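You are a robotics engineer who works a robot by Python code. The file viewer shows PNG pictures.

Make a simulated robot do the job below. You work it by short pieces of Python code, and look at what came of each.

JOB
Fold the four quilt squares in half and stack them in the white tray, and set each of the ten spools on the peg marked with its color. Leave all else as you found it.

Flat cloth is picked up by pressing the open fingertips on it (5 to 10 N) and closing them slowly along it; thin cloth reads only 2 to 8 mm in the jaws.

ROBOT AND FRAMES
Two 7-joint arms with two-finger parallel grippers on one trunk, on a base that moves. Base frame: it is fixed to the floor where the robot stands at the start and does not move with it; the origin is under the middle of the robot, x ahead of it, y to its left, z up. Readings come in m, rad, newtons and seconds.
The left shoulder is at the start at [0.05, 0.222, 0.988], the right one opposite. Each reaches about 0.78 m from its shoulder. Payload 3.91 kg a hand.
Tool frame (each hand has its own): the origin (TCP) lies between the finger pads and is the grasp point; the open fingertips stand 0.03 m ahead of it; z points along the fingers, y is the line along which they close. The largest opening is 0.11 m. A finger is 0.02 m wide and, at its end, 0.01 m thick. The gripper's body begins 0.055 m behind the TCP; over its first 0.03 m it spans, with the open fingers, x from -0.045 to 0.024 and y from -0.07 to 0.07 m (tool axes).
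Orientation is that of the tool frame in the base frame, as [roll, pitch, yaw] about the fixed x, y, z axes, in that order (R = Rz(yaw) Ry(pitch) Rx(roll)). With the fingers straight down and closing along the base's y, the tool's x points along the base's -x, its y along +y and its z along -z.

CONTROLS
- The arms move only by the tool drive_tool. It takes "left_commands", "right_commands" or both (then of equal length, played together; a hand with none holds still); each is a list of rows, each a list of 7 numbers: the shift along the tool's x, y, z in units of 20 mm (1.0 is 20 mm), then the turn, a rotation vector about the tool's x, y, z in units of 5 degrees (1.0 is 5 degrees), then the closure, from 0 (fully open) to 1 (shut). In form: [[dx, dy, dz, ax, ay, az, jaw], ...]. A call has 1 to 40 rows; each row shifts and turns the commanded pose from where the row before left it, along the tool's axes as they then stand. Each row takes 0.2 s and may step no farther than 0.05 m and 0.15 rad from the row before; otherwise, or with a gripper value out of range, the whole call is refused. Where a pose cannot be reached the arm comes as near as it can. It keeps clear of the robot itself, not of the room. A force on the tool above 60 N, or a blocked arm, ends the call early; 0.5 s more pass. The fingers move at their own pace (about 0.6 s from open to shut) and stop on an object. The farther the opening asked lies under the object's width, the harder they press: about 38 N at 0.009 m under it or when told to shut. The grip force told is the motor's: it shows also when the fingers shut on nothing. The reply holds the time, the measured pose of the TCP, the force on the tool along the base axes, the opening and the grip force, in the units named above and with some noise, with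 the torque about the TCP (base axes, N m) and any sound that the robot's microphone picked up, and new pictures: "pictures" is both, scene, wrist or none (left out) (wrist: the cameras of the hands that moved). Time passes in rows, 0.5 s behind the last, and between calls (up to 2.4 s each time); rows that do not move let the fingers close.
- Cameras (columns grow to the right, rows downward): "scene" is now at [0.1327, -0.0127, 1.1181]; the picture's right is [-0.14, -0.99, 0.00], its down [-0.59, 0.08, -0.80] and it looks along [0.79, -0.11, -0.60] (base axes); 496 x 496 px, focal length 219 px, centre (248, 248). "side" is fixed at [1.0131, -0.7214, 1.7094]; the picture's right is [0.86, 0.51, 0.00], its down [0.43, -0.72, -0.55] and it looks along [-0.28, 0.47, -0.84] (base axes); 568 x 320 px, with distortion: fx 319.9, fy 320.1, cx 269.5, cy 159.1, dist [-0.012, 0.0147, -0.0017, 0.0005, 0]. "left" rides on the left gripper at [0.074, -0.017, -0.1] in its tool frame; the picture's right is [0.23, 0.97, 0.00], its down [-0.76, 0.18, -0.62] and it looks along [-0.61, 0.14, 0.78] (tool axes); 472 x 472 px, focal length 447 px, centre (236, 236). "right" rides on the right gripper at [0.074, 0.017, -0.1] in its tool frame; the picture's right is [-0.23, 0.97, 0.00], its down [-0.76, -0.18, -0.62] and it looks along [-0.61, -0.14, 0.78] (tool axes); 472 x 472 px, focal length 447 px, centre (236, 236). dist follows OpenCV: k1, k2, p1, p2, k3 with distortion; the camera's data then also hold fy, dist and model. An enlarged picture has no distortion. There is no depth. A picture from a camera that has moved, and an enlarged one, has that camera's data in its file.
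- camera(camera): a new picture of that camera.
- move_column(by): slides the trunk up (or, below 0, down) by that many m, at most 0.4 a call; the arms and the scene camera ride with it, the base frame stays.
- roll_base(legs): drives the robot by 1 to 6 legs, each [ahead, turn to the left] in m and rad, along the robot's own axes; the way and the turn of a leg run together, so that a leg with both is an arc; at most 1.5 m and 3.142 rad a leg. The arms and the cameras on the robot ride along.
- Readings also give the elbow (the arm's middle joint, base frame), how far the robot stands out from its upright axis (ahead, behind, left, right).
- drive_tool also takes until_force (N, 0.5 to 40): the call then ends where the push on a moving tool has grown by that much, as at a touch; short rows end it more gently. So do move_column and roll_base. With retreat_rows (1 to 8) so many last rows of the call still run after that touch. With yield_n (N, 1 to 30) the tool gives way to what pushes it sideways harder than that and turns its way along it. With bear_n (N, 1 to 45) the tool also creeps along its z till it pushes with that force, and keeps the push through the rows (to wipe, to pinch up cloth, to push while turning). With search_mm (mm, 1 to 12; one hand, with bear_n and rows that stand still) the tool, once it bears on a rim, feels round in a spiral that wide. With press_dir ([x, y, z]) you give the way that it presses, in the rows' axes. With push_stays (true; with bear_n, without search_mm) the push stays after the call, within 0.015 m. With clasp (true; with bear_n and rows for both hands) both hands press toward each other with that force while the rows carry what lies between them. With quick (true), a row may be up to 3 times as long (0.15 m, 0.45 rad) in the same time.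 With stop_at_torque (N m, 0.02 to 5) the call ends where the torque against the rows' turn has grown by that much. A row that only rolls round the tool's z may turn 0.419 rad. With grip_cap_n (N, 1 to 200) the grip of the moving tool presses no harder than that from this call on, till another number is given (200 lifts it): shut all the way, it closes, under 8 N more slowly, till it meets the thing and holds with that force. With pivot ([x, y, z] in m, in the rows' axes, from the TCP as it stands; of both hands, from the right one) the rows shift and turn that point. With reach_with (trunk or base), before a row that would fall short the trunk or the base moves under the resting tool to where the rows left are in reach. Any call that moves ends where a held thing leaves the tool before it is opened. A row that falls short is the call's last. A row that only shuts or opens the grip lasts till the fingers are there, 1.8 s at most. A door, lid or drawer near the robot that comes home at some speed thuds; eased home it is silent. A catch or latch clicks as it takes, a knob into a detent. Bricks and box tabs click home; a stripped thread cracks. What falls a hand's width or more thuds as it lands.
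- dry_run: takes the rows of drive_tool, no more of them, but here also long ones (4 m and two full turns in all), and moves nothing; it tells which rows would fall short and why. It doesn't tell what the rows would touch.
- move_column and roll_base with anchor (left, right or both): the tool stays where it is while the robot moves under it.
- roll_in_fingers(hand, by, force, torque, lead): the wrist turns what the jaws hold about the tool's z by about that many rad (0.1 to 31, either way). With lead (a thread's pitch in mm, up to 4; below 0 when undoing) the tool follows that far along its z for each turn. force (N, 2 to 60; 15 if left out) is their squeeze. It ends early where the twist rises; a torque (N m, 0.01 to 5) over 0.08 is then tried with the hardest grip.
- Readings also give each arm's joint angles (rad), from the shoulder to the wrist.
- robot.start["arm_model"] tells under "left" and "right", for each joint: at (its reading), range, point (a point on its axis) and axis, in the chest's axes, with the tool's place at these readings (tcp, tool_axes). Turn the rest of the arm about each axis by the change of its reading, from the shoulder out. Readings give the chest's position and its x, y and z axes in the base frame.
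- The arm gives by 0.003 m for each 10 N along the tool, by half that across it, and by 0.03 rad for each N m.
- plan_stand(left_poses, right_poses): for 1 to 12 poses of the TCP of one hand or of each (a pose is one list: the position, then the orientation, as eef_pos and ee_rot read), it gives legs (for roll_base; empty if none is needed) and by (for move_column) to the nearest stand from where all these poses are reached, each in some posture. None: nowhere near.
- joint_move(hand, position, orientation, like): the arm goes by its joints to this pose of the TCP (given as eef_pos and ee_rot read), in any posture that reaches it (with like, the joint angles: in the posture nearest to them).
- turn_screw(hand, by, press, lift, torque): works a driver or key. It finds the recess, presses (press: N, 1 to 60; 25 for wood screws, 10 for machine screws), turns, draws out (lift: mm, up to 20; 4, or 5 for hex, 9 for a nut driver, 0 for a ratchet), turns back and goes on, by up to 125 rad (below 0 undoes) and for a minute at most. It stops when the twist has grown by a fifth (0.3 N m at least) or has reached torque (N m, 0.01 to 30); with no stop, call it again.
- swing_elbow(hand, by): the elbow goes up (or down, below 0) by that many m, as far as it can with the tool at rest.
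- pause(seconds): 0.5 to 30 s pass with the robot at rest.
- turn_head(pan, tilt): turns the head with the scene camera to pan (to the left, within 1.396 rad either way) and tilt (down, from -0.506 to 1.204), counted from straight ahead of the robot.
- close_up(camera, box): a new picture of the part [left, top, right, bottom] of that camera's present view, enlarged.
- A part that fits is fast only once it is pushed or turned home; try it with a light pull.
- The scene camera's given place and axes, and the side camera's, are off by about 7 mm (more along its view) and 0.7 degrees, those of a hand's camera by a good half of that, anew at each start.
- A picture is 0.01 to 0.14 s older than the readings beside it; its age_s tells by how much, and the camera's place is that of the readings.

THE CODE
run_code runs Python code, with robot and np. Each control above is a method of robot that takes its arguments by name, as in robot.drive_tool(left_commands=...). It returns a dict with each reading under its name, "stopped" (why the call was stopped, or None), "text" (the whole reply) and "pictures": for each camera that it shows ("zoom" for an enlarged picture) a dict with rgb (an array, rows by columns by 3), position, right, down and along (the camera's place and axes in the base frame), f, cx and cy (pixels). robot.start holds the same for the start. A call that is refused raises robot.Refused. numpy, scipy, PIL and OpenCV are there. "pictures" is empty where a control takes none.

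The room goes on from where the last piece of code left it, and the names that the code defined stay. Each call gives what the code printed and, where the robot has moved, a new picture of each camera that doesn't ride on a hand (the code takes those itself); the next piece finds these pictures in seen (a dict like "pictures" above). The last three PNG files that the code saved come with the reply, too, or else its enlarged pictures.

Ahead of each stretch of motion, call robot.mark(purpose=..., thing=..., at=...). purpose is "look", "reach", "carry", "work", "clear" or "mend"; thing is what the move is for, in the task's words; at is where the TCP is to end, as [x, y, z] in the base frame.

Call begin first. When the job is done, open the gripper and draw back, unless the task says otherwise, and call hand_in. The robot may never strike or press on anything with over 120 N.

Request:
begin()

```text
The code runs in /workdir/runs/start0.
t: 0.0
left_eef_pos: [0.3737, 0.1525, 0.9524]
left_ee_rot: [3.14, 0.0, -3.14]
left_wrist_force: [0.0, 0.0, 0.0]
left_torque: [0.0, 0.0, 0.0]
left_width: 0.11
left_grip_force: 0.1
left_joint angles: [2.039, 0.752, -1.6, 1.934, -1.145, 1.719, -1.932]
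left_elbow: [0.256, 0.411, 1.092]
right_eef_pos: [0.355, -0.1922, 0.9569]
right_ee_rot: [3.141, 0.0, 3.14]
right_wrist_force: [0.0, 0.0, 0.0]
right_torque: [0.0, 0.0, 0.0]
right_width: 0.11
right_grip_force: 0.1
right_joint angles: [2.19, 0.894, -1.738, 2.023, -1.086, 1.691, -2.014]
right_elbow: [0.216, -0.442, 1.103]
trunk travel left (down, up): [-0.23, 0.252]
robot x, y, heading: [-0.0039, 0.0012, 0.001]
stands out: [0.42, 0.29, 0.47, 0.5]
chest position: [0.0, -0.0, 0.9884]
chest axes: [[1.0, 0.0, 0.0], [0.0, 1.0, 0.0], [0.0, 0.0, 1.0]]
head pan, tilt: [-0.136, 0.642]
at 0 s; pictures: scene, side
```

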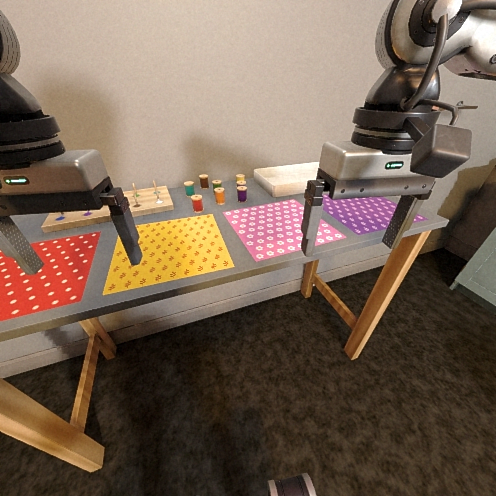

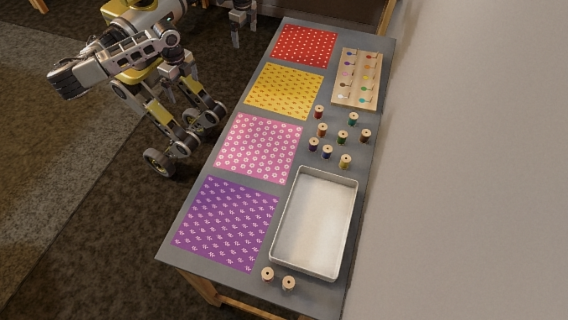

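```python
print(robot.start.keys())
print({k:v for k,v in robot.start.items() if k not in ('pictures','text')})
for k,v in robot.start['pictures'].items():
    print(k,{a:(b if a!='rgb' else b.shape) for a,b in v.items()})
r=robot.close_up(camera='side',box=[320,35,400,120])
print(r['text'])
r=robot.close_up(camera='side',box=[295,95,385,180])
r=robot.close_up(camera='side',box=[230,150,380,310])
```

```text
dict_keys(['stopped', 'text', 't', 'left_eef_pos', 'left_ee_rot', 'left_wrist_force', 'left_torque', 'left_width', 'left_grip_force', 'left_joint angles', 'left_elbow', 'right_eef_pos', 'right_ee_rot', 'right_wrist_force', 'right_torque', 'right_width', 'right_grip_force', 'right_joint angles', 'right_elbow', 'trunk travel left (down, up)', 'robot x, y, heading', 'stands out', 'chest position', 'chest axes', 'head pan, tilt', 'pictures', 'arm_model'])
{'stopped': None, 't': 0.0, 'left_eef_pos': [0.3737, 0.1525, 0.9524], 'left_ee_rot': [3.14, 0.0, -3.14], 'left_wrist_force': [0.0, 0.0, 0.0], 'left_torque': [0.0, 0.0, 0.0], 'left_width': 0.11, 'left_grip_force': 0.1, 'left_joint angles': [2.039, 0.752, -1.6, 1.934, -1.145, 1.719, -1.932], 'left_elbow': [0.256, 0.411, 1.092], 'right_eef_pos': [0.355, -0.1922, 0.9569], 'right_ee_rot': [3.141, 0.0, 3.14], 'right_wrist_force': [0.0, 0.0, 0.0], 'right_torque': [0.0, 0.0, 0.0], 'right_width': 0.11, 'right_grip_force': 0.1, 'right_joint angles': [2.19, 0.894, -1.738, 2.023, -1.086, 1.691, -2.014], 'right_elbow': [0.216, -0.442, 1.103], 'trunk travel left (down, up)': [-0.23, 0.252], 'robot x, y, heading': [-0.0039, 0.0012, 0.001], 'stands out': [0.42, 0.29, 0.47, 0.5], 'chest position': [0.0, -0.0, 0.9884], 'chest axes': [[1.0, 0.0, 0.0], [0.0, 1.0, 0.0], [0.0, 0.0, 1.0]], 'head pan, tilt': [-0.136, 0.642], 'arm_model': {'left':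 {'at': [2.03907, 0.75294, -1.60012, 1.9347, -1.14494, 1.71915, -1.93173], 'range': [[-1.15192, 2.96706], [-0.40143, 2.56563], [-2.56563, 2.56563], [0.03491, 2.51327], [-2.86234, 2.86234], [-2.00713, 2.00713], [-3.00197, 3.00197]], 'point': [[0.05, 0.1578, 0.0], [0.05, 0.2222, 0.0], [0.1081, 0.2833, 0.0294], [0.2562, 0.4111, 0.1037], [0.3052, 0.3335, 0.1254], [0.3738, 0.1523, 0.1541], [0.3738, 0.1524, 0.0991]], 'axis': [[0.0, -1.0, 0.0], [-0.4514, 0.0, 0.8923], [-0.6512, -0.6837, -0.3294], [0.4333, 0.0214, -0.901], [-0.3506, 0.925, -0.1466], [0.9351, 0.3544, -0.0004], [0.0008, -0.001, 1.0]], 'slides': [False, False, False, False, False, False, False], 'tcp': [0.3737, 0.1525, -0.0359], 'tool_axes': [[-1.0, -0.0013, 0.0008], [-0.0013, 1.0, 0.001], [-0.0008, 0.001, -1.0]]}, 'right': {'at': [2.19074, 0.89308, -1.7387, 2.02214, -1.08594, 1.69087, -2.01481], 'range': [[-1.15192, 2.96706], [-0.40143, 2.56563], [-2.56563, 2.56563], [0.03491, 2.51327], [-2.86234, 2.86234], [-2.00713, 2.00713], [-3.00197, 3.00197]], 'point': [[0.05, -0.1578, 0.0], [0.05, -0.2222, 0.0], [0.0956, -0.2918, 0.0325], [0.2163, -0.4417, 0.1146], [0.2712, -0.3678, 0.135], [0.3549, -0.1923, 0.1585], [0.3549, -0.1923, 0.1035]], 'axis': [[0.0, -1.0, 0.0], [0.581, 0.0, -0.8139], [0.5103, -0.779, 0.3643], [-0.4669, 0.1048, 0.8781], [0.4273, 0.8961, 0.1203], [-0.9026, 0.4305, -0.0005], [0.0007, 0.0003, -1.0]], 'slides': [False, False, False, False, False, False, False], 'tcp': [0.355, -0.1922, -0.0315], 'tool_axes': [[-1.0, 0.001, -0.0007], [0.001, 1.0, 0.0003], [0.0007, 0.0003, -1.0]]}}}
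scene {'position': array([ 0.1327, -0.0127,  1.1181]), 'right': array([-0.136 , -0.9907,  0.    ]), 'down': array([-0.5935,  0.0815, -0.8007]), 'along': array([ 0.7933, -0.1089, -0.5991]), 'f': 218.9, 'cx': 248.0, 'cy': 248.0, 'age_s': 0.042, 'rgb': (496, 496, 3)}
right {'position': array([ 0.2813, -0.1747,  1.058 ]), 'right': array([ 2.280e-01,  9.737e-01, -5.000e-04]), 'down': array([ 0.761 , -0.1778,  0.6239]), 'along': array([ 0.6073, -0.1427, -0.7815]), 'f': 446.7, 'cx': 236.0, 'cy': 236.0, 'age_s': 0.025, 'rgb': (472, 472, 3)}
left {'position': array([0.2992, 0.1348, 1.0528]), 'right': array([-2.285e-01,  9.735e-01,  1.000e-04]), 'down': array([0.7618, 0.1787, 0.6226]), 'along': array([ 0.6062,  0.1424, -0.7825]), 'f': 446.7, 'cx': 236.0, 'cy': 236.0, 'age_s': 0.035, 'rgb': (472, 472, 3)}
side {'position': array([ 1.0131, -0.7214,  1.7094]), 'right': array([0.858 , 0.5137, 0.    ]), 'down': array([ 0.4299, -0.7181, -0.5473]), 'along': array([-0.2812,  0.4696, -0.8369]), 'f': 319.9, 'cx': 269.5, 'cy': 159.1, 'fy': 320.1, 'dist': array([-0.012 ,  0.0147, -0.0017,  0.0005,  0.    ]), 'model': 'radial', 'age_s': 0.032, 'rgb': (320, 568, 3)}
3.75 times; it has an f, cx and cy of its own
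at 0 s; pictures: 002_zoom.png, 003_zoom.png, 004_zoom.png
```

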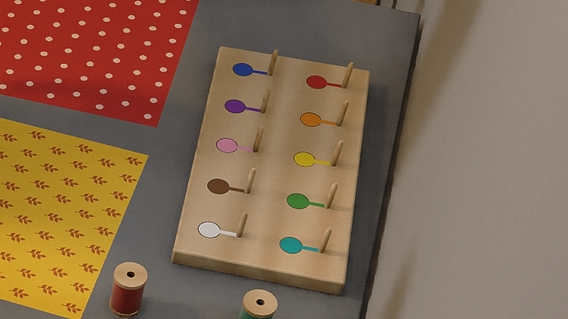

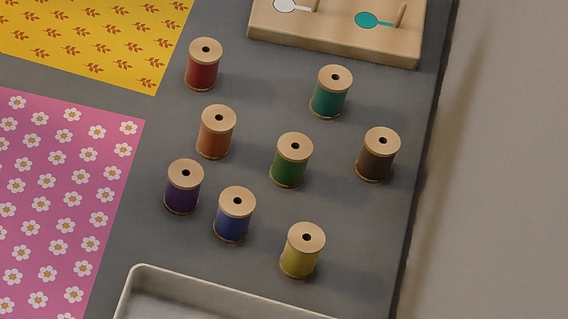

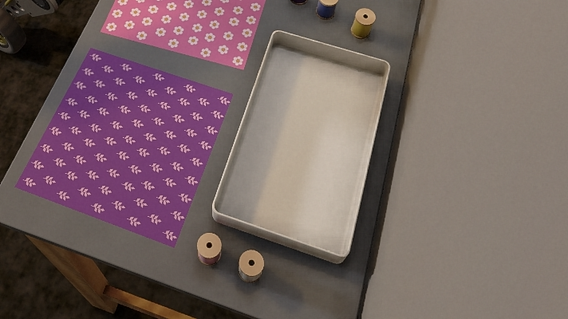

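```python
from PIL import Image
import cv2, pickle
def save(p,name,scale=1):
    im=Image.fromarray(p['rgb'].astype(np.uint8))
    if scale!=1: im=im.resize((int(im.width*scale),int(im.height*scale)),Image.LANCZOS)
    im.save(name)
S0=robot.start['pictures']
save(S0['left'],'l.png',2); save(S0['right'],'r.png',2)
z=robot.close_up(camera='side',box=[250,255,310,300])['pictures']['zoom']; save(z,'z.png',1.5)
print({a:(b if a!='rgb' else b.shape) for a,b in z.items()})
```

```text
{'position': array([ 1.0131, -0.7214,  1.7094]), 'right': array([0.858 , 0.5137, 0.    ]), 'down': array([ 0.4299, -0.7181, -0.5473]), 'along': array([-0.2812,  0.4696, -0.8369]), 'f': 2251.1, 'cx': 210.0, 'cy': -676.1, 'age_s': 0.032, 'rgb': (319, 568, 3)}
at 0 s; pictures: l.png, r.png, z.png
```

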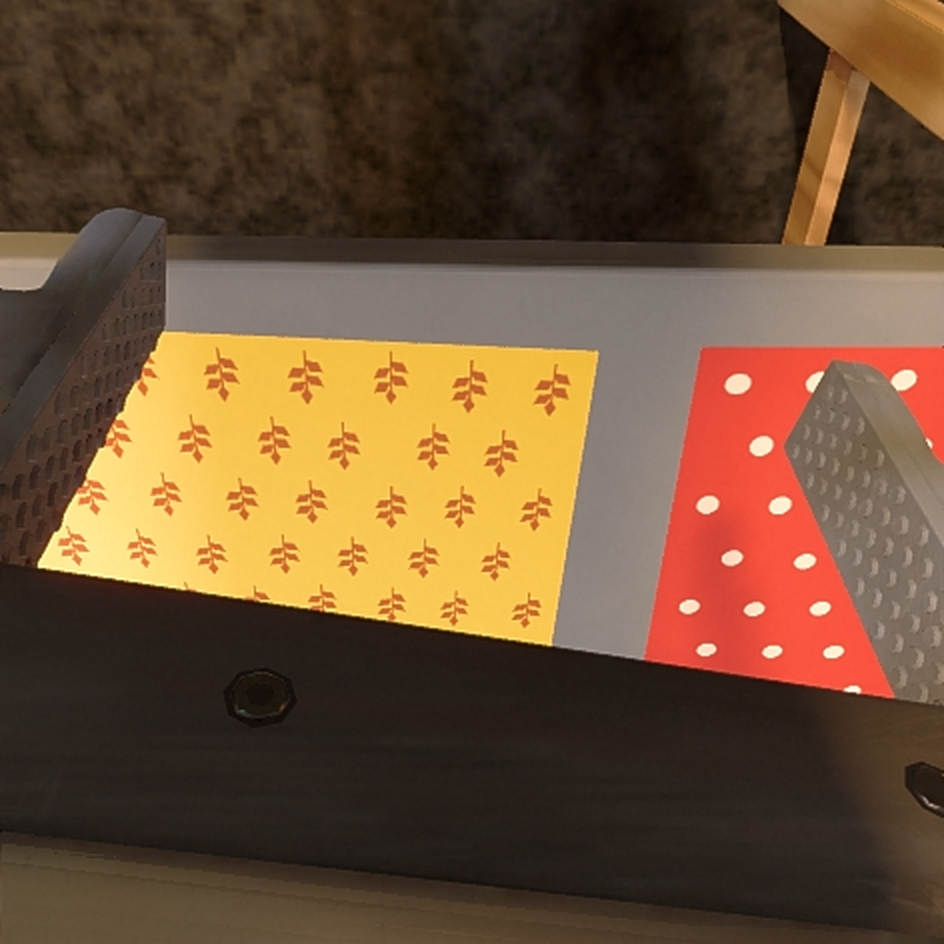

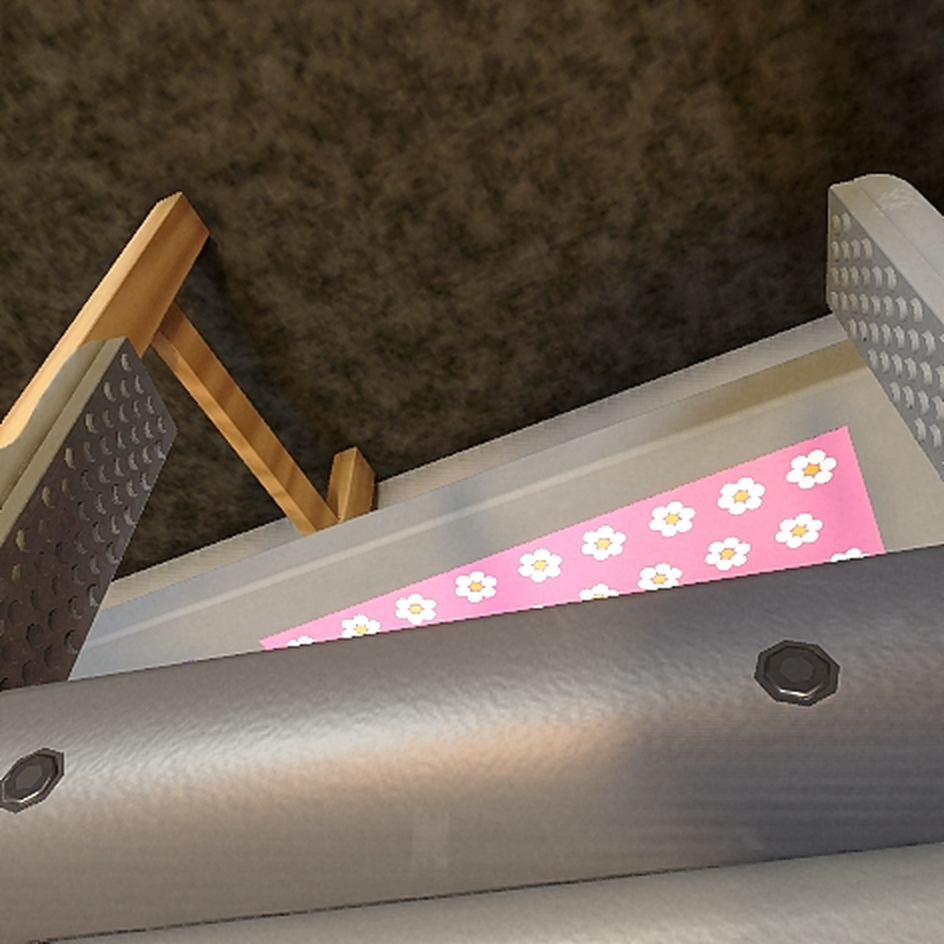

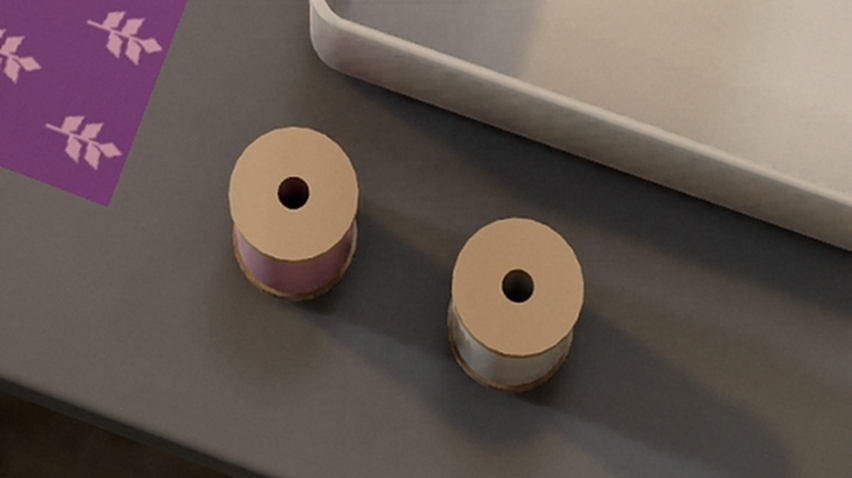

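```python
Z={}
def zoom(cam,box,name=None,scale=1.6):
    p=robot.close_up(camera=cam,box=list(box))['pictures']['zoom']
    if name:
        Z[name]=p; save(p,name+'.png',scale)
    return p
zoom('scene',[30,160,190,320],'sc1',2)
zoom('scene',[170,150,270,250],'sc2',2)
zoom('scene',[240,130,440,330],'sc3',2)
print([Z[k]['rgb'].shape for k in Z])
```

```text
[(496, 496, 3), (496, 496, 3), (496, 496, 3)]
at 0 s; pictures: sc1.png, sc2.png, sc3.png
```

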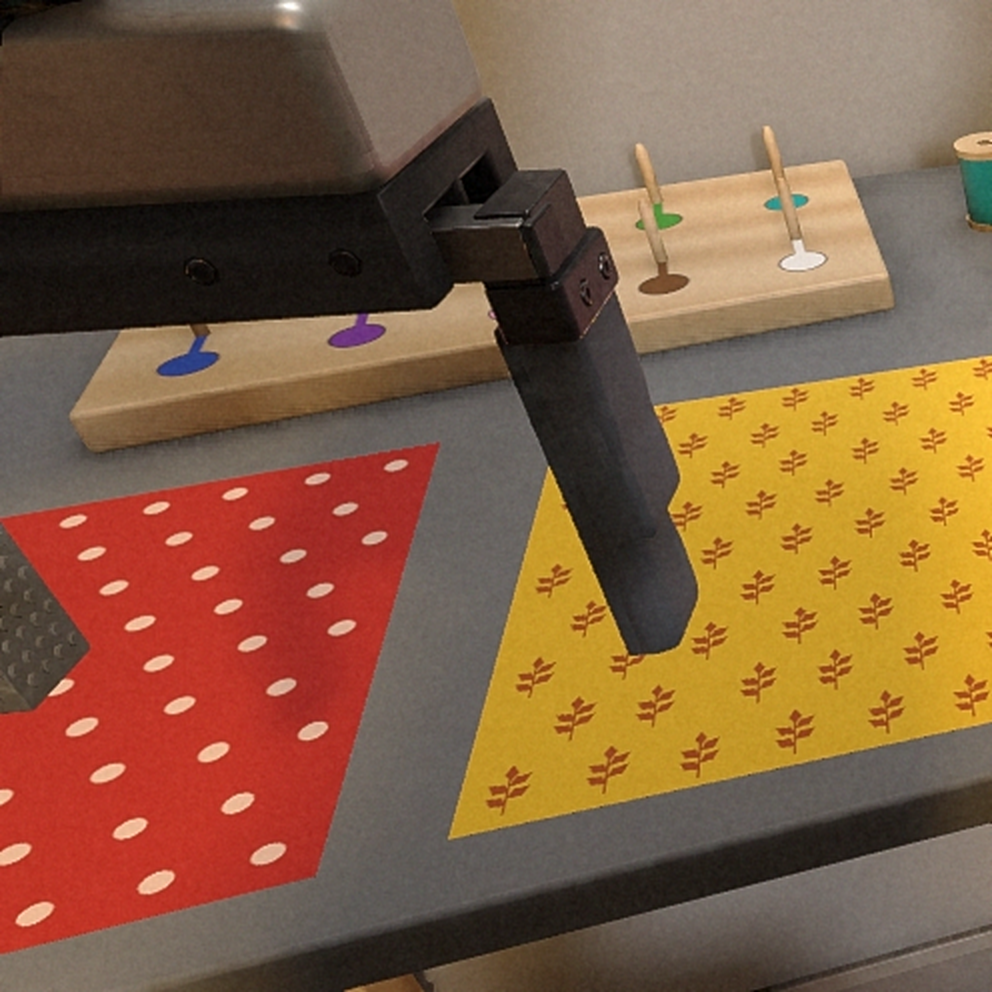

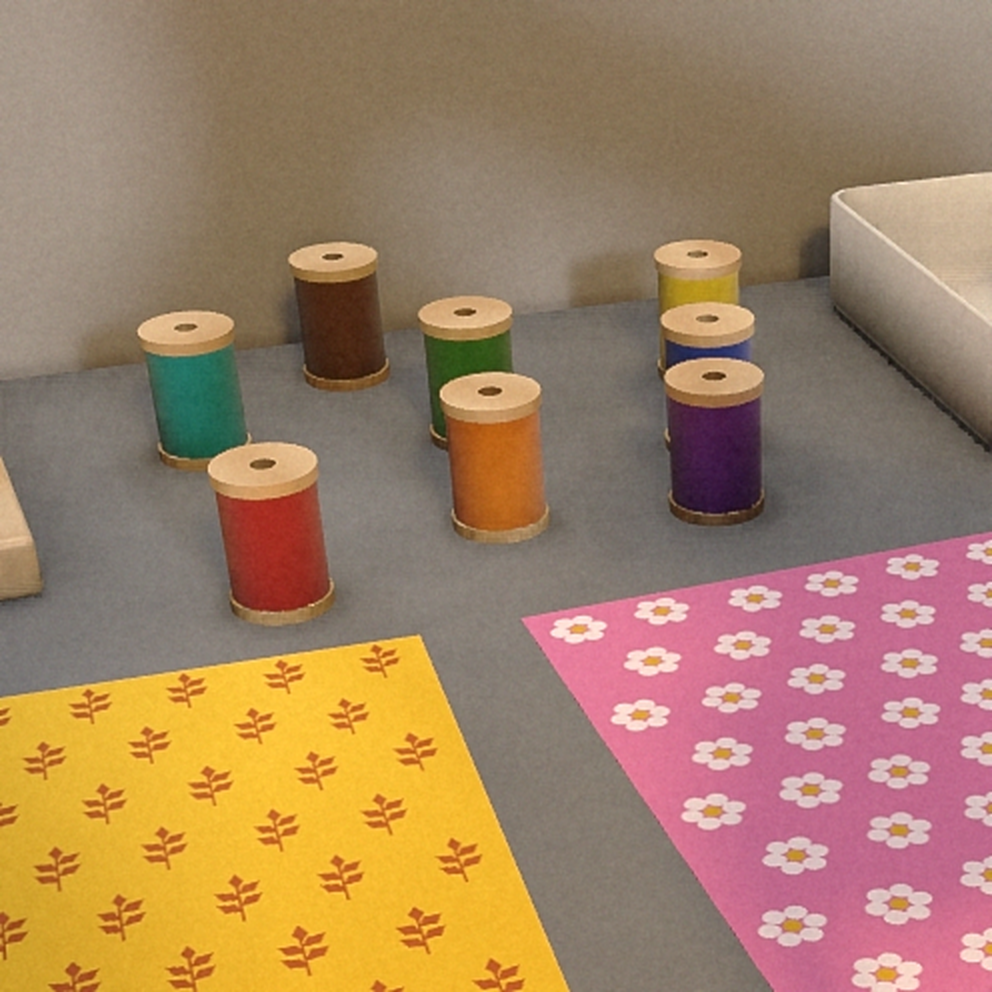

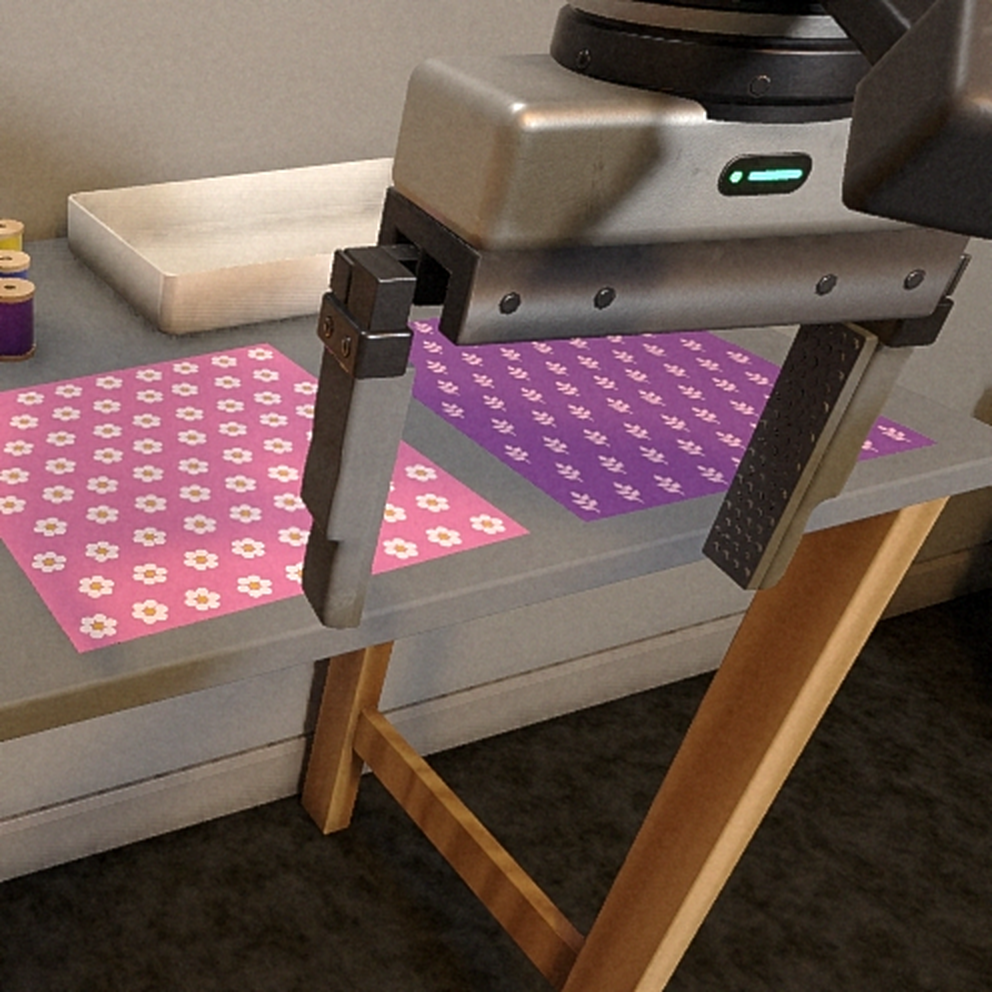

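```python
zoom('side',[230,10,350,130],'sd1',2.2)
zoom('side',[160,105,320,280],'sd2',2.2)
zoom('side',[295,100,385,175],'sd3',2.2)
def ray(p,u,v):
    d=p['along']+p['right']*(u-p['cx'])/p['f']+p['down']*(v-p['cy'])/p.get('fy',p['f'])
    return np.array(p['position'],float), d/np.linalg.norm(d)
def onz(p,u,v,z):
    o,d=ray(p,u,v); return o+d*(z-o[2])/d[2]
def proj(p,X):
    d=np.array(X)-p['position']; w=d@p['along']
    return np.array([p['cx']+p['f']*(d@p['right'])/w, p['cy']+p.get('fy',p['f'])*(d@p['down'])/w])
def tri(rays):
    A=np.zeros((3,3));b=np.zeros(3)
    for o,d in rays:
        M=np.eye(3)-np.outer(d,d);A+=M;b+=M@o
    X=np.linalg.solve(A,b)
    return X,[np.linalg.norm(np.cross(X-o,d)) for o,d in rays]
np.set_printoptions(precision=4,suppress=True)
```

```text
at 0 s; pictures: sd1.png, sd2.png, sd3.png
```

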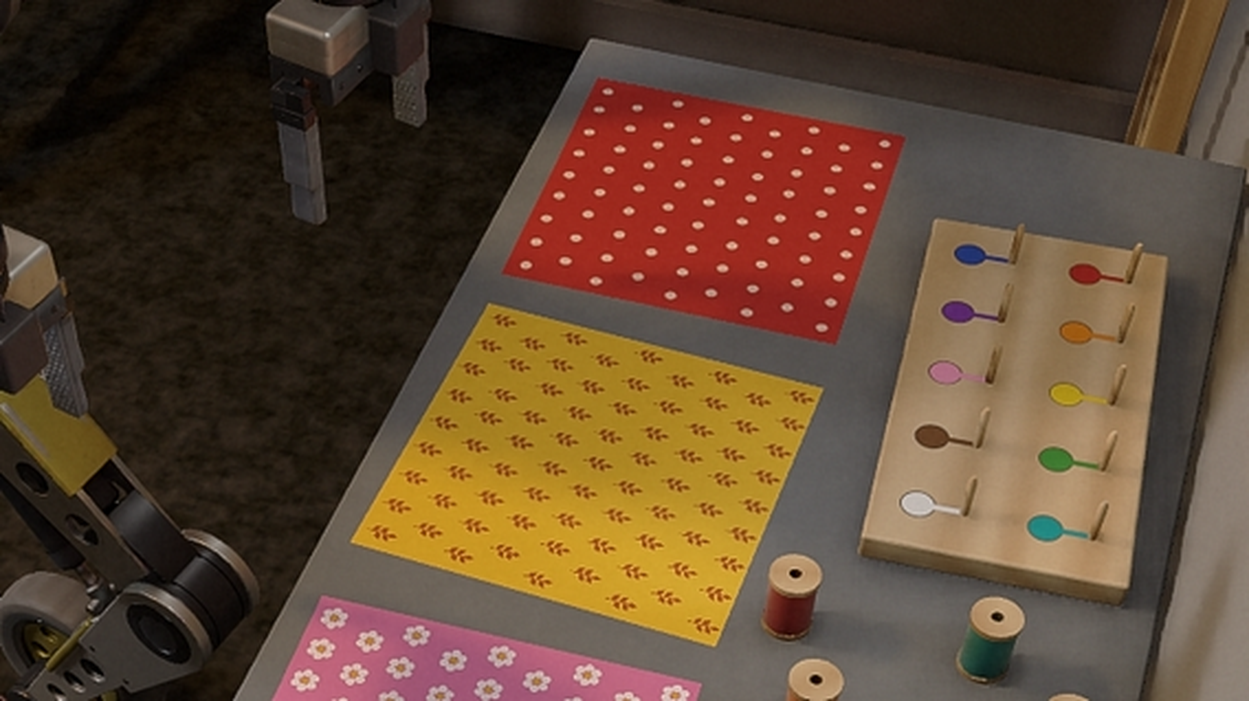

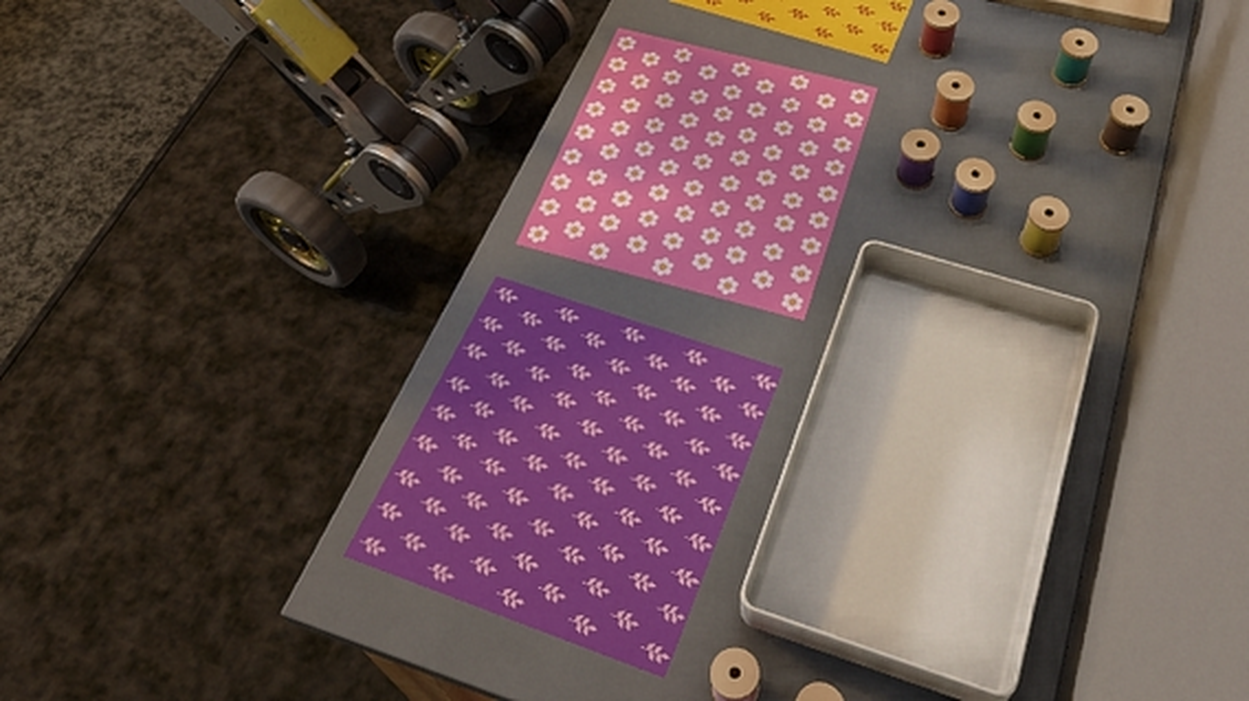

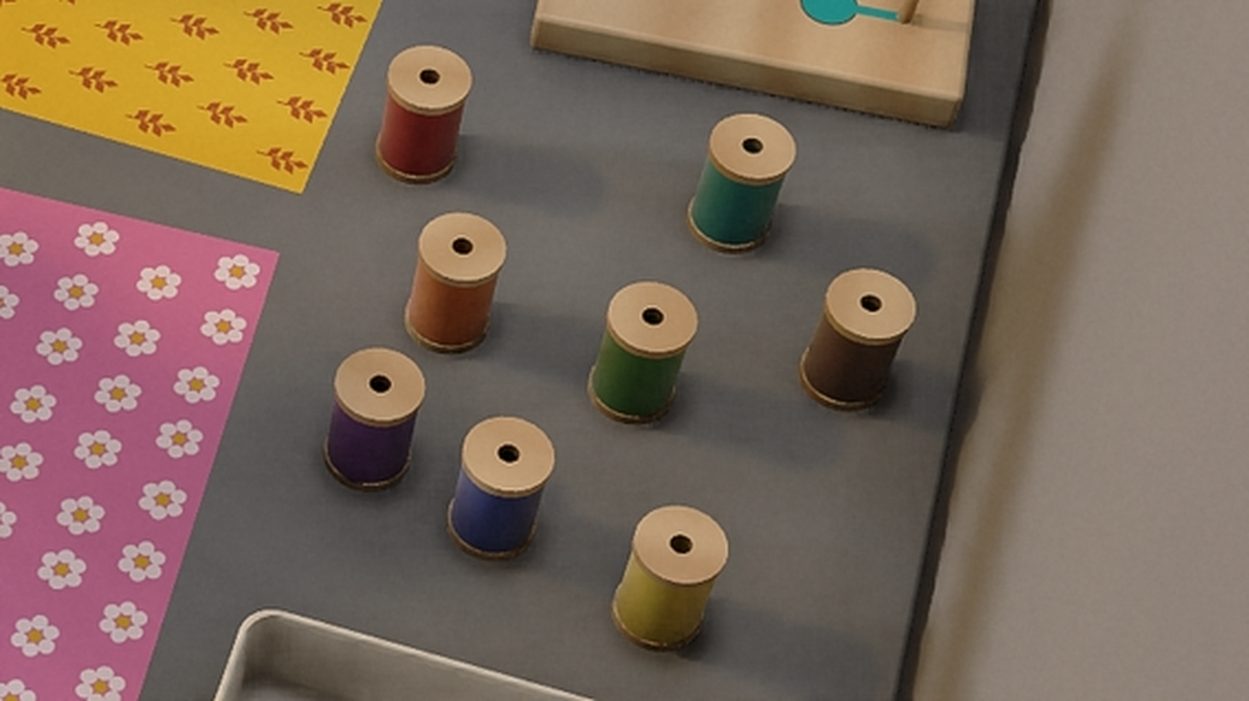

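```python
from scipy.optimize import least_squares
from scipy.spatial.transform import Rotation as Rot
Z['L0']=S0['left'];Z['R0']=S0['right']
camof={'sc1':'scene','sc2':'scene','sc3':'scene','sd1':'side','sd2':'side','sd3':'side','L0':'left','R0':'right'}
scl={'sc1':2,'sc2':2,'sc3':2,'sd1':2.2,'sd2':2.2,'sd3':2.2,'L0':2,'R0':2}
obs={'sc1':{'red_nr':(317,877),'red_fr':(440,443),'yel_nl':(448,839)},
'sc2':{'yel_fr':(420,635),'pnk_fl':(522,618),'s_red':(262,464),'s_teal':(186,327),'s_brown':(333,257),'s_green':(465,312),'s_orange':(490,391),'s_yellow':(698,254),'s_blue':(707,319),'s_purple':(714,376)},
'sc3':{'pnk_nl':(79,652),'pnk_nr':(530,533),'pnk_fr':(269,343),'pur_nl':(585,521),'pur_nr':(937,442)},
'sd1':{'red_nl':(597,78),'red_fl':(905,136),'red_fr':(836,344),'red_nr':(503,273),'yel_nl':(489,303),'yel_fl':(824,387),'yel_fr':(716,647),'yel_nr':(351,543),'pnk_nl':(322,596),'pnk_fl':(701,683)},
'sd2':{'pnk_nl':(615,29),'pnk_fl':(877,88),'pnk_fr':(804,320),'pnk_nr':(516,244),'pur_nl':(497,277),'pur_fl':(783,369),'pur_fr':(665,677),'pur_nr':(344,555)},
'sd3':{'s_red':(429,76),'s_teal':(752,146),'s_orange':(463,246),'s_green':(652,316),'s_brown':(871,303),'s_purple':(380,384),'s_blue':(508,453),'s_yellow':(681,544)},
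'L0':{'yel_nl':(599,351),'red_nr':(700,348)},'R0':{'pnk_nl':(848,427),'pnk_nr':(260,640)}}
def corr(p,c):
    # c: 6 vector in camera axes (shift, rotvec)
    B=np.stack([p['right'],p['down'],p['along']],1)
    B2=B@Rot.from_rotvec(c[3:]).as_matrix()
    q=dict(p);q['position']=p['position']+B@c[:3];q['right'],q['down'],q['along']=B2.T
    return q
names=sorted({n for o in obs.values() for n in o})
cams=['scene','side','left','right']
sig={'scene':(0.005,0.008),'side':(0.005,0.008),'left':(0.003,0.005),'right':(0.003,0.005)}
def init(n):
    for k,o in obs.items():
        if n in o and camof[k]=='side': return onz(Z[k],o[n][0]/scl[k],o[n][1]/scl[k],0.8 if n.startswith('s_') else 0.75)[:2]
def unpack(x):
    C={c:x[6*i:6*i+6] for i,c in enumerate(cams)}
    zt,zs=x[24],x[25]
    P={n:np.r_[x[26+2*i:28+2*i], zs if n.startswith('s_') else zt] for i,n in enumerate(names)}
    return C,P
def res(x):
    C,P=unpack(x);r=[]
    for k,o in obs.items():
        q=corr(Z[k],C[camof[k]])
        for n,uv in o.items(): r+=list((proj(q,P[n])-np.array(uv)/scl[k])/0.6)
    for c in cams: r+=list(C[c][:3]/sig[c][0])+list(C[c][3:]/sig[c][1])
    return np.array(r)
x0=np.r_[np.zeros(24),0.75,0.8,np.concatenate([init(n) for n in names])]
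sol=least_squares(res,x0,x_scale=0.01);C,P=unpack(sol.x)
print(sol.cost,C)
for n in names: print(n,P[n])
for c in ['red','yel','pnk','pur']:
    q=[P[c+'_'+s] for s in ['nl','fl','fr','nr']]
    print(c,[round(np.linalg.norm(q[i]-q[(i+1)%4]),4) for i in range(4)],np.degrees(np.arctan2(*(q[1]-q[0]+q[2]-q[3])[1::-1])))
cov=np.linalg.inv(sol.jac.T@sol.jac);print(np.sqrt(np.diag(cov))[24:30])
```

```text
10.94105440486772 {'scene': array([0.0048, 0.0063, 0.003 , 0.0028, 0.004 , 0.0067]), 'side': array([-0.0012, -0.0025, -0.0015,  0.0021, -0.002 ,  0.0018]), 'left': array([ 0.0005,  0.0019, -0.0014, -0.0014,  0.0009, -0.0003]), 'right': array([ 0.001 , -0.    ,  0.001 , -0.0003,  0.0013, -0.0017])}
pnk_fl [ 0.7351 -0.0256  0.8009]
pnk_fr [ 0.7955 -0.2704  0.8009]
pnk_nl [ 0.4916 -0.0864  0.8009]
pnk_nr [ 0.5515 -0.3304  0.8009]
pur_fl [ 0.8032 -0.3163  0.8009]
pur_fr [ 0.8508 -0.5621  0.8009]
pur_nl [ 0.5576 -0.3641  0.8009]
pur_nr [ 0.6043 -0.6096  0.8009]
red_fl [0.6173 0.5445 0.8009]
red_fr [0.6739 0.2993 0.8009]
red_nl [0.3727 0.4872 0.8009]
red_nr [0.4292 0.2431 0.8009]
s_blue [ 0.8608 -0.0989  0.8456]
s_brown [0.946  0.0299 0.8456]
s_green [ 0.8798 -0.0166  0.8456]
s_orange [ 0.8064 -0.0223  0.8456]
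s_purple [ 0.8084 -0.0949  0.8456]
s_red [0.7586 0.0475 0.8456]
s_teal [0.8794 0.0782 0.8456]
s_yellow [ 0.9287 -0.1035  0.8456]
yel_fl [0.6856 0.255  0.8009]
yel_fr [0.7291 0.0055 0.8009]
yel_nl [0.4382 0.2108 0.8009]
yel_nr [ 0.4822 -0.038   0.8009]
red [np.float64(0.2512), np.float64(0.2516), np.float64(0.2511), np.float64(0.2505)] 13.067697877657483
yel [np.float64(0.2512), np.float64(0.2533), np.float64(0.2508), np.float64(0.2527)] 10.055688657680191
pnk [np.float64(0.251), np.float64(0.2521), np.float64(0.2513), np.float64(0.2512)] 13.915606605113407
pur [np.float64(0.2502), np.float64(0.2504), np.float64(0.251), np.float64(0.2499)] 10.976199955599165
[0.003  0.0029 0.0029 0.0024 0.0031 0.0025]
at 0 s; pictures: none, as the robot has not moved
```

```python
zoom('side',[325,40,390,115],'sd4',2.2)
zoom('side',[255,155,370,300],'sd5',2.2)
zoom('scene',[110,170,180,240],'sc4',2)
for k in ['sd4','sd5']: camof[k]='side';scl[k]=2.2
camof['sc4']='scene';scl['sc4']=2
def O(k,u,v,z): return onz(corr(Z[k],C[camof[k]]),u/scl[k],v/scl[k],z)
def R_(k,u,v): return ray(corr(Z[k],C[camof[k]]),u/scl[k],v/scl[k])
print('table NL',O('sd1',590,39,.8),'FL',O('sd1',1246,167,.8),'NR',O('sd2',281,613,.8),'far edge',O('sd2',1052,700,.8),O('sd2',1185,60,.8))
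```

```text
table NL [0.3409 0.532  0.8   ] FL [0.8592 0.6448 0.8   ] NR [ 0.5928 -0.6646  0.8   ] far edge [ 1.0857 -0.4391  0.8   ] [0.9643 0.1502 0.8   ]
at 0 s; pictures: sd4.png, sd5.png, sc4.png
```

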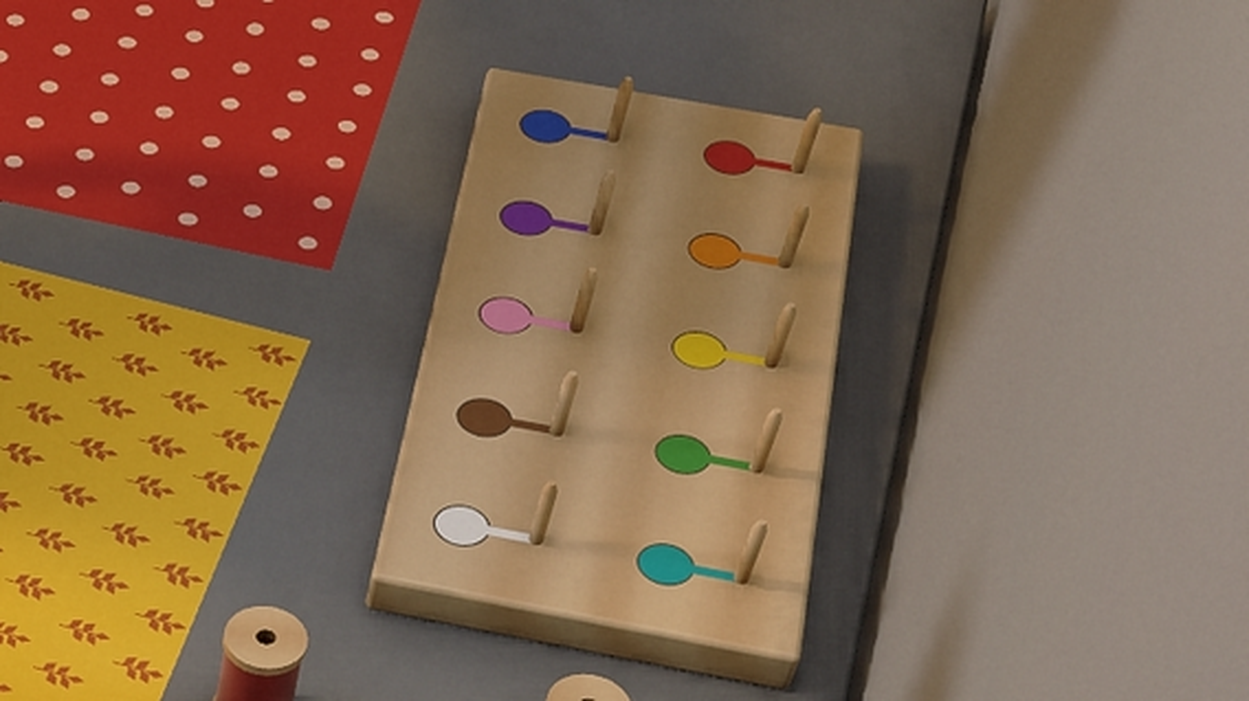

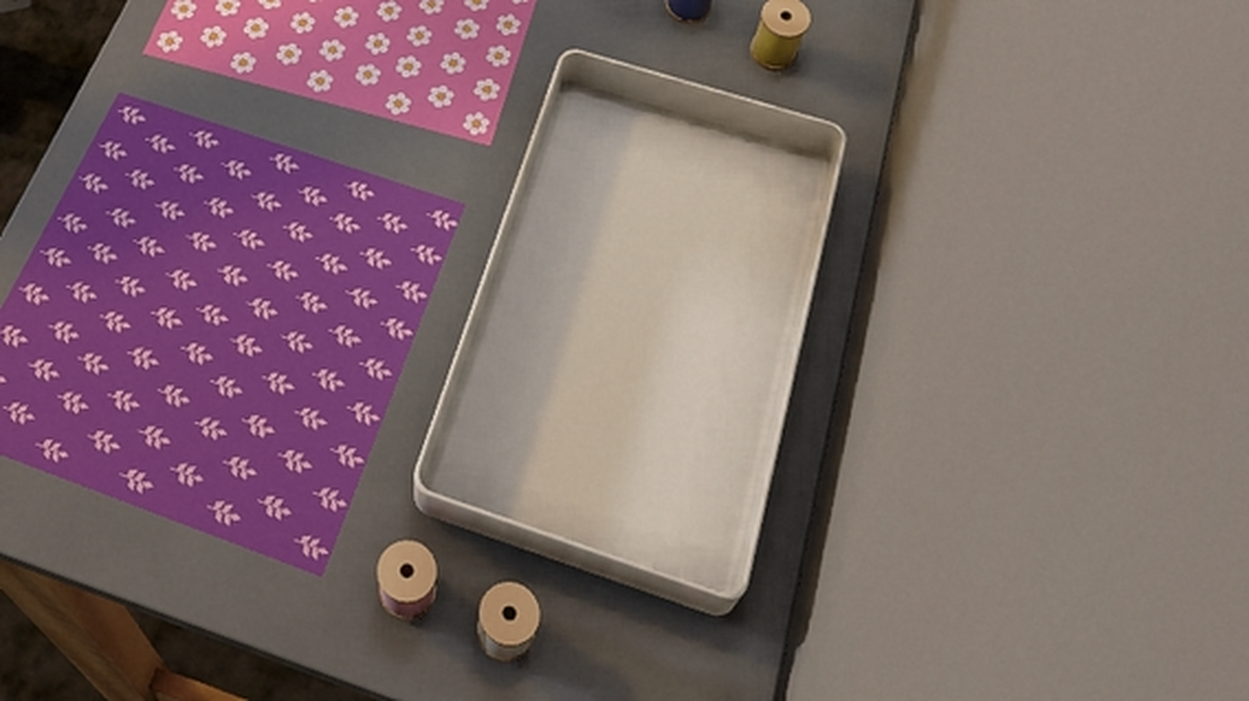

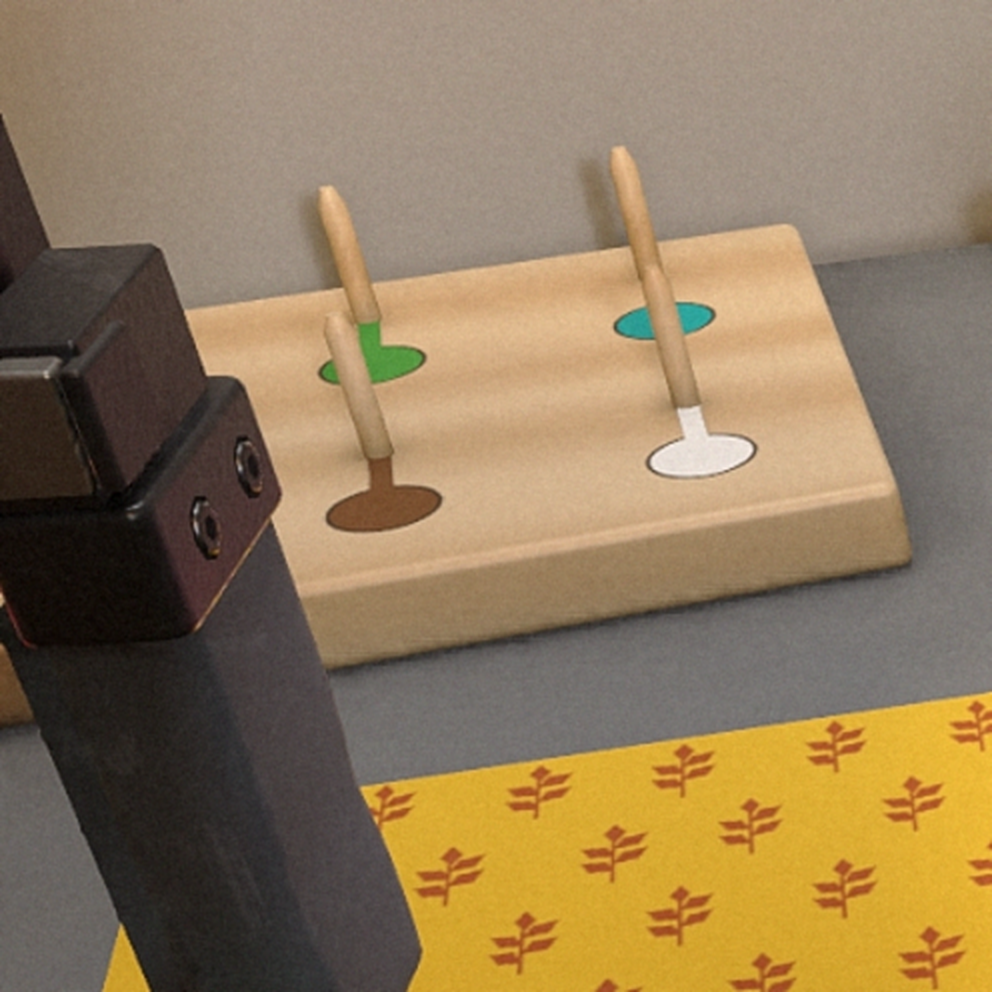

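```python
tips_sd={'blue':(628,78),'purple':(610,172),'pink':(593,270),'brown':(573,373),'white':(553,484),'red':(818,110),'orange':(805,207),'yellow':(792,305),'green':(778,411),'teal':(764,522)}
tips_sc={'green':(326,188),'teal':(618,149),'brown':(334,315),'white':(652,267)}
for n in tips_sc: print(n,tri([R_('sd4',*tips_sd[n]),R_('sc4',*tips_sc[n])]))
dots_sd={'brown':(484,417),'white':(461,525),'green':(683,454),'teal':(666,564)}
dots_sc={'brown':(384,508),'white':(701,456),'green':(372,364),'teal':(664,320)}
for n in dots_sc: print('dot',n,tri([R_('sd4',*dots_sd[n]),R_('sc4',*dots_sc[n])]))
print('tray rim NL',tri([R_('sd5',568,52),R_('sc3',169,273)]),'FL',tri([R_('sd5',843,128),R_('sc3',70,195)]))
for n,uv in {'NL':(563,45),'FL':(848,124),'FR':(743,607),'NR':(410,489)}.items(): print(n,O('sd5',*uv,0.84))
print(O('sd5',406,571,.8456),O('sd5',509,613,.8456))
print('spool dia',np.linalg.norm(O('sd3',420,246,.8456)-O('sd3',507,246,.8456)),'hole',np.linalg.norm(O('sd3',452,246,.8456)-O('sd3',474,246,.8456)))
print('peg dia',np.linalg.norm(O('sc4',672,395,.825)-O('sc4',697,393,.825)))
```

```text
green (array([0.8849, 0.2578, 0.8526]), [np.float64(4.849705965393539e-06), np.float64(4.849705965485621e-06)])
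teal (array([0.9024, 0.1959, 0.8526]), [np.float64(0.00026741113069634617), np.float64(0.0002674111306962473)])
brown (array([0.805 , 0.2354, 0.8528]), [np.float64(0.0001621166828106689), np.float64(0.00016211668281078482)])
white (array([0.8228, 0.1732, 0.8527]), [np.float64(4.857629648605755e-05), np.float64(4.8576296485963585e-05)])
dot brown (array([0.7757, 0.2271, 0.8213]), [np.float64(7.33313640712545e-05), np.float64(7.333136407115661e-05)])
dot white (array([0.7929, 0.1651, 0.8211]), [np.float64(6.459159544281356e-05), np.float64(6.459159544279572e-05)])
dot green (array([0.8555, 0.2494, 0.8212]), [np.float64(8.44457686942095e-06), np.float64(8.444576869377664e-06)])
dot teal (array([0.8728, 0.1875, 0.821 ]), [np.float64(0.00011894047952087492), np.float64(0.0001189404795210006)])
tray rim NL (array([ 0.8166, -0.2035,  0.8455]), [np.float64(0.0006637582548580253), np.float64(0.0006637582548579982)]) FL (array([ 0.9947, -0.1654,  0.8456]), [np.float64(0.0004350112876193355), np.float64(0.000435011287619258)])
NL [ 0.8097 -0.1978  0.84  ]
FL [ 0.9964 -0.1569  0.84  ]
FR [ 1.0618 -0.4662  0.84  ]
NR [ 0.8745 -0.504   0.84  ]
[ 0.8964 -0.5446  0.8456] [ 0.9551 -0.535   0.8456]
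spool dia 0.03225317810731799 hole 0.008155985440175793
peg dia 0.005365693601597852
at 0 s; pictures: none, as the robot has not moved
```

```python
zoom('side',[30,0,270,190],'sd6',2.2); camof['sd6']='side';scl['sd6']=2.2
th=np.radians(11.9);U=np.array([np.cos(th),np.sin(th),0]);V=np.array([-np.sin(th),np.cos(th),0]);T0=np.array([0.4669,-0.0663,0]);EZ=np.array([0,0,1.])
def tb(X): X=np.array(X,float); d=X-T0; return np.array([d@U,d@V,X[2]])
def W(u,v,z): return T0+u*U+v*V+z*EZ
Z['S0']=S0['scene'];camof['S0']='scene';scl['S0']=1
for n,uv in {'legNL':(100,469),'legNR':(352,360),'legFR':(305,298),'legFL':(110,359)}.items(): print(n,tb(O('S0',*uv,0)))
for n in names: print(n,tb(P[n]))
pegs={n:O('sd4',*uv,0.8527) for n,uv in tips_sd.items()}
for n in pegs: print(n,pegs[n],tb(pegs[n]))
for n,uv in {'NL':(563,45),'FL':(848,124),'FR':(743,607),'NR':(410,489)}.items(): print(n,tb(O('sd5',*uv,0.8455)))
save(S0['scene'],'s.png',2)
```

```text
legNL [0.0147 0.5681 0.    ]
legNR [ 0.0162 -0.5594  0.    ]
legFR [ 0.4447 -0.5537  0.    ]
legFL [0.4433 0.5862 0.    ]
pnk_fl [ 0.2708 -0.0155  0.8009]
pnk_fr [ 0.2795 -0.2674  0.8009]
pnk_nl [ 0.02   -0.0248  0.8009]
pnk_nr [ 0.0283 -0.2758  0.8009]
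pur_fl [ 0.2775 -0.3139  0.8009]
pur_fr [ 0.2734 -0.5643  0.8009]
pur_nl [ 0.0274 -0.3101  0.8009]
pur_nr [ 0.0224 -0.56    0.8009]
red_fl [0.2731 0.5666 0.8009]
red_fr [0.2779 0.3151 0.8009]
red_nl [0.0219 0.561  0.8009]
red_nr [0.0269 0.3105 0.8009]
s_blue [ 0.3787 -0.1131  0.8456]
s_brown [ 0.4887 -0.0047  0.8456]
s_green [ 0.4143 -0.0365  0.8456]
s_orange [ 0.3413 -0.0269  0.8456]
s_purple [ 0.3282 -0.0984  0.8456]
s_red [0.3089 0.0512 0.8456]
s_teal [0.4335 0.0564 0.8456]
s_yellow [ 0.4442 -0.1316  0.8456]
yel_fl [0.2802 0.2694 0.8009]
yel_fr [0.2714 0.0162 0.8009]
yel_nl [0.0291 0.2771 0.8009]
yel_nr [0.0208 0.0246 0.8009]
blue [0.7528 0.422  0.8527] [0.3804 0.4189 0.8527]
purple [0.7701 0.3593 0.8527] [0.3845 0.3539 0.8527]
pink [0.788  0.2976 0.8527] [0.3892 0.2899 0.8527]
brown [0.805  0.2358 0.8527] [0.3931 0.2259 0.8527]
white [0.8229 0.1731 0.8527] [0.3977 0.1608 0.8527]
red [0.8328 0.4442 0.8527] [0.4633 0.4241 0.8527]
orange [0.8505 0.3807 0.8527] [0.4675 0.3583 0.8527]
yellow [0.8675 0.32   0.8527] [0.4716 0.2954 0.8527]
green [0.8849 0.2577 0.8527] [0.4758 0.2308 0.8527]
teal [0.9024 0.1962 0.8527] [0.4803 0.167  0.8527]
NL [ 0.3089 -0.2028  0.8455]
FL [ 0.4988 -0.2014  0.8455]
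FR [ 0.499  -0.5155  0.8455]
NR [ 0.3091 -0.5138  0.8455]
at 0 s; pictures: sd6.png, s.png
```

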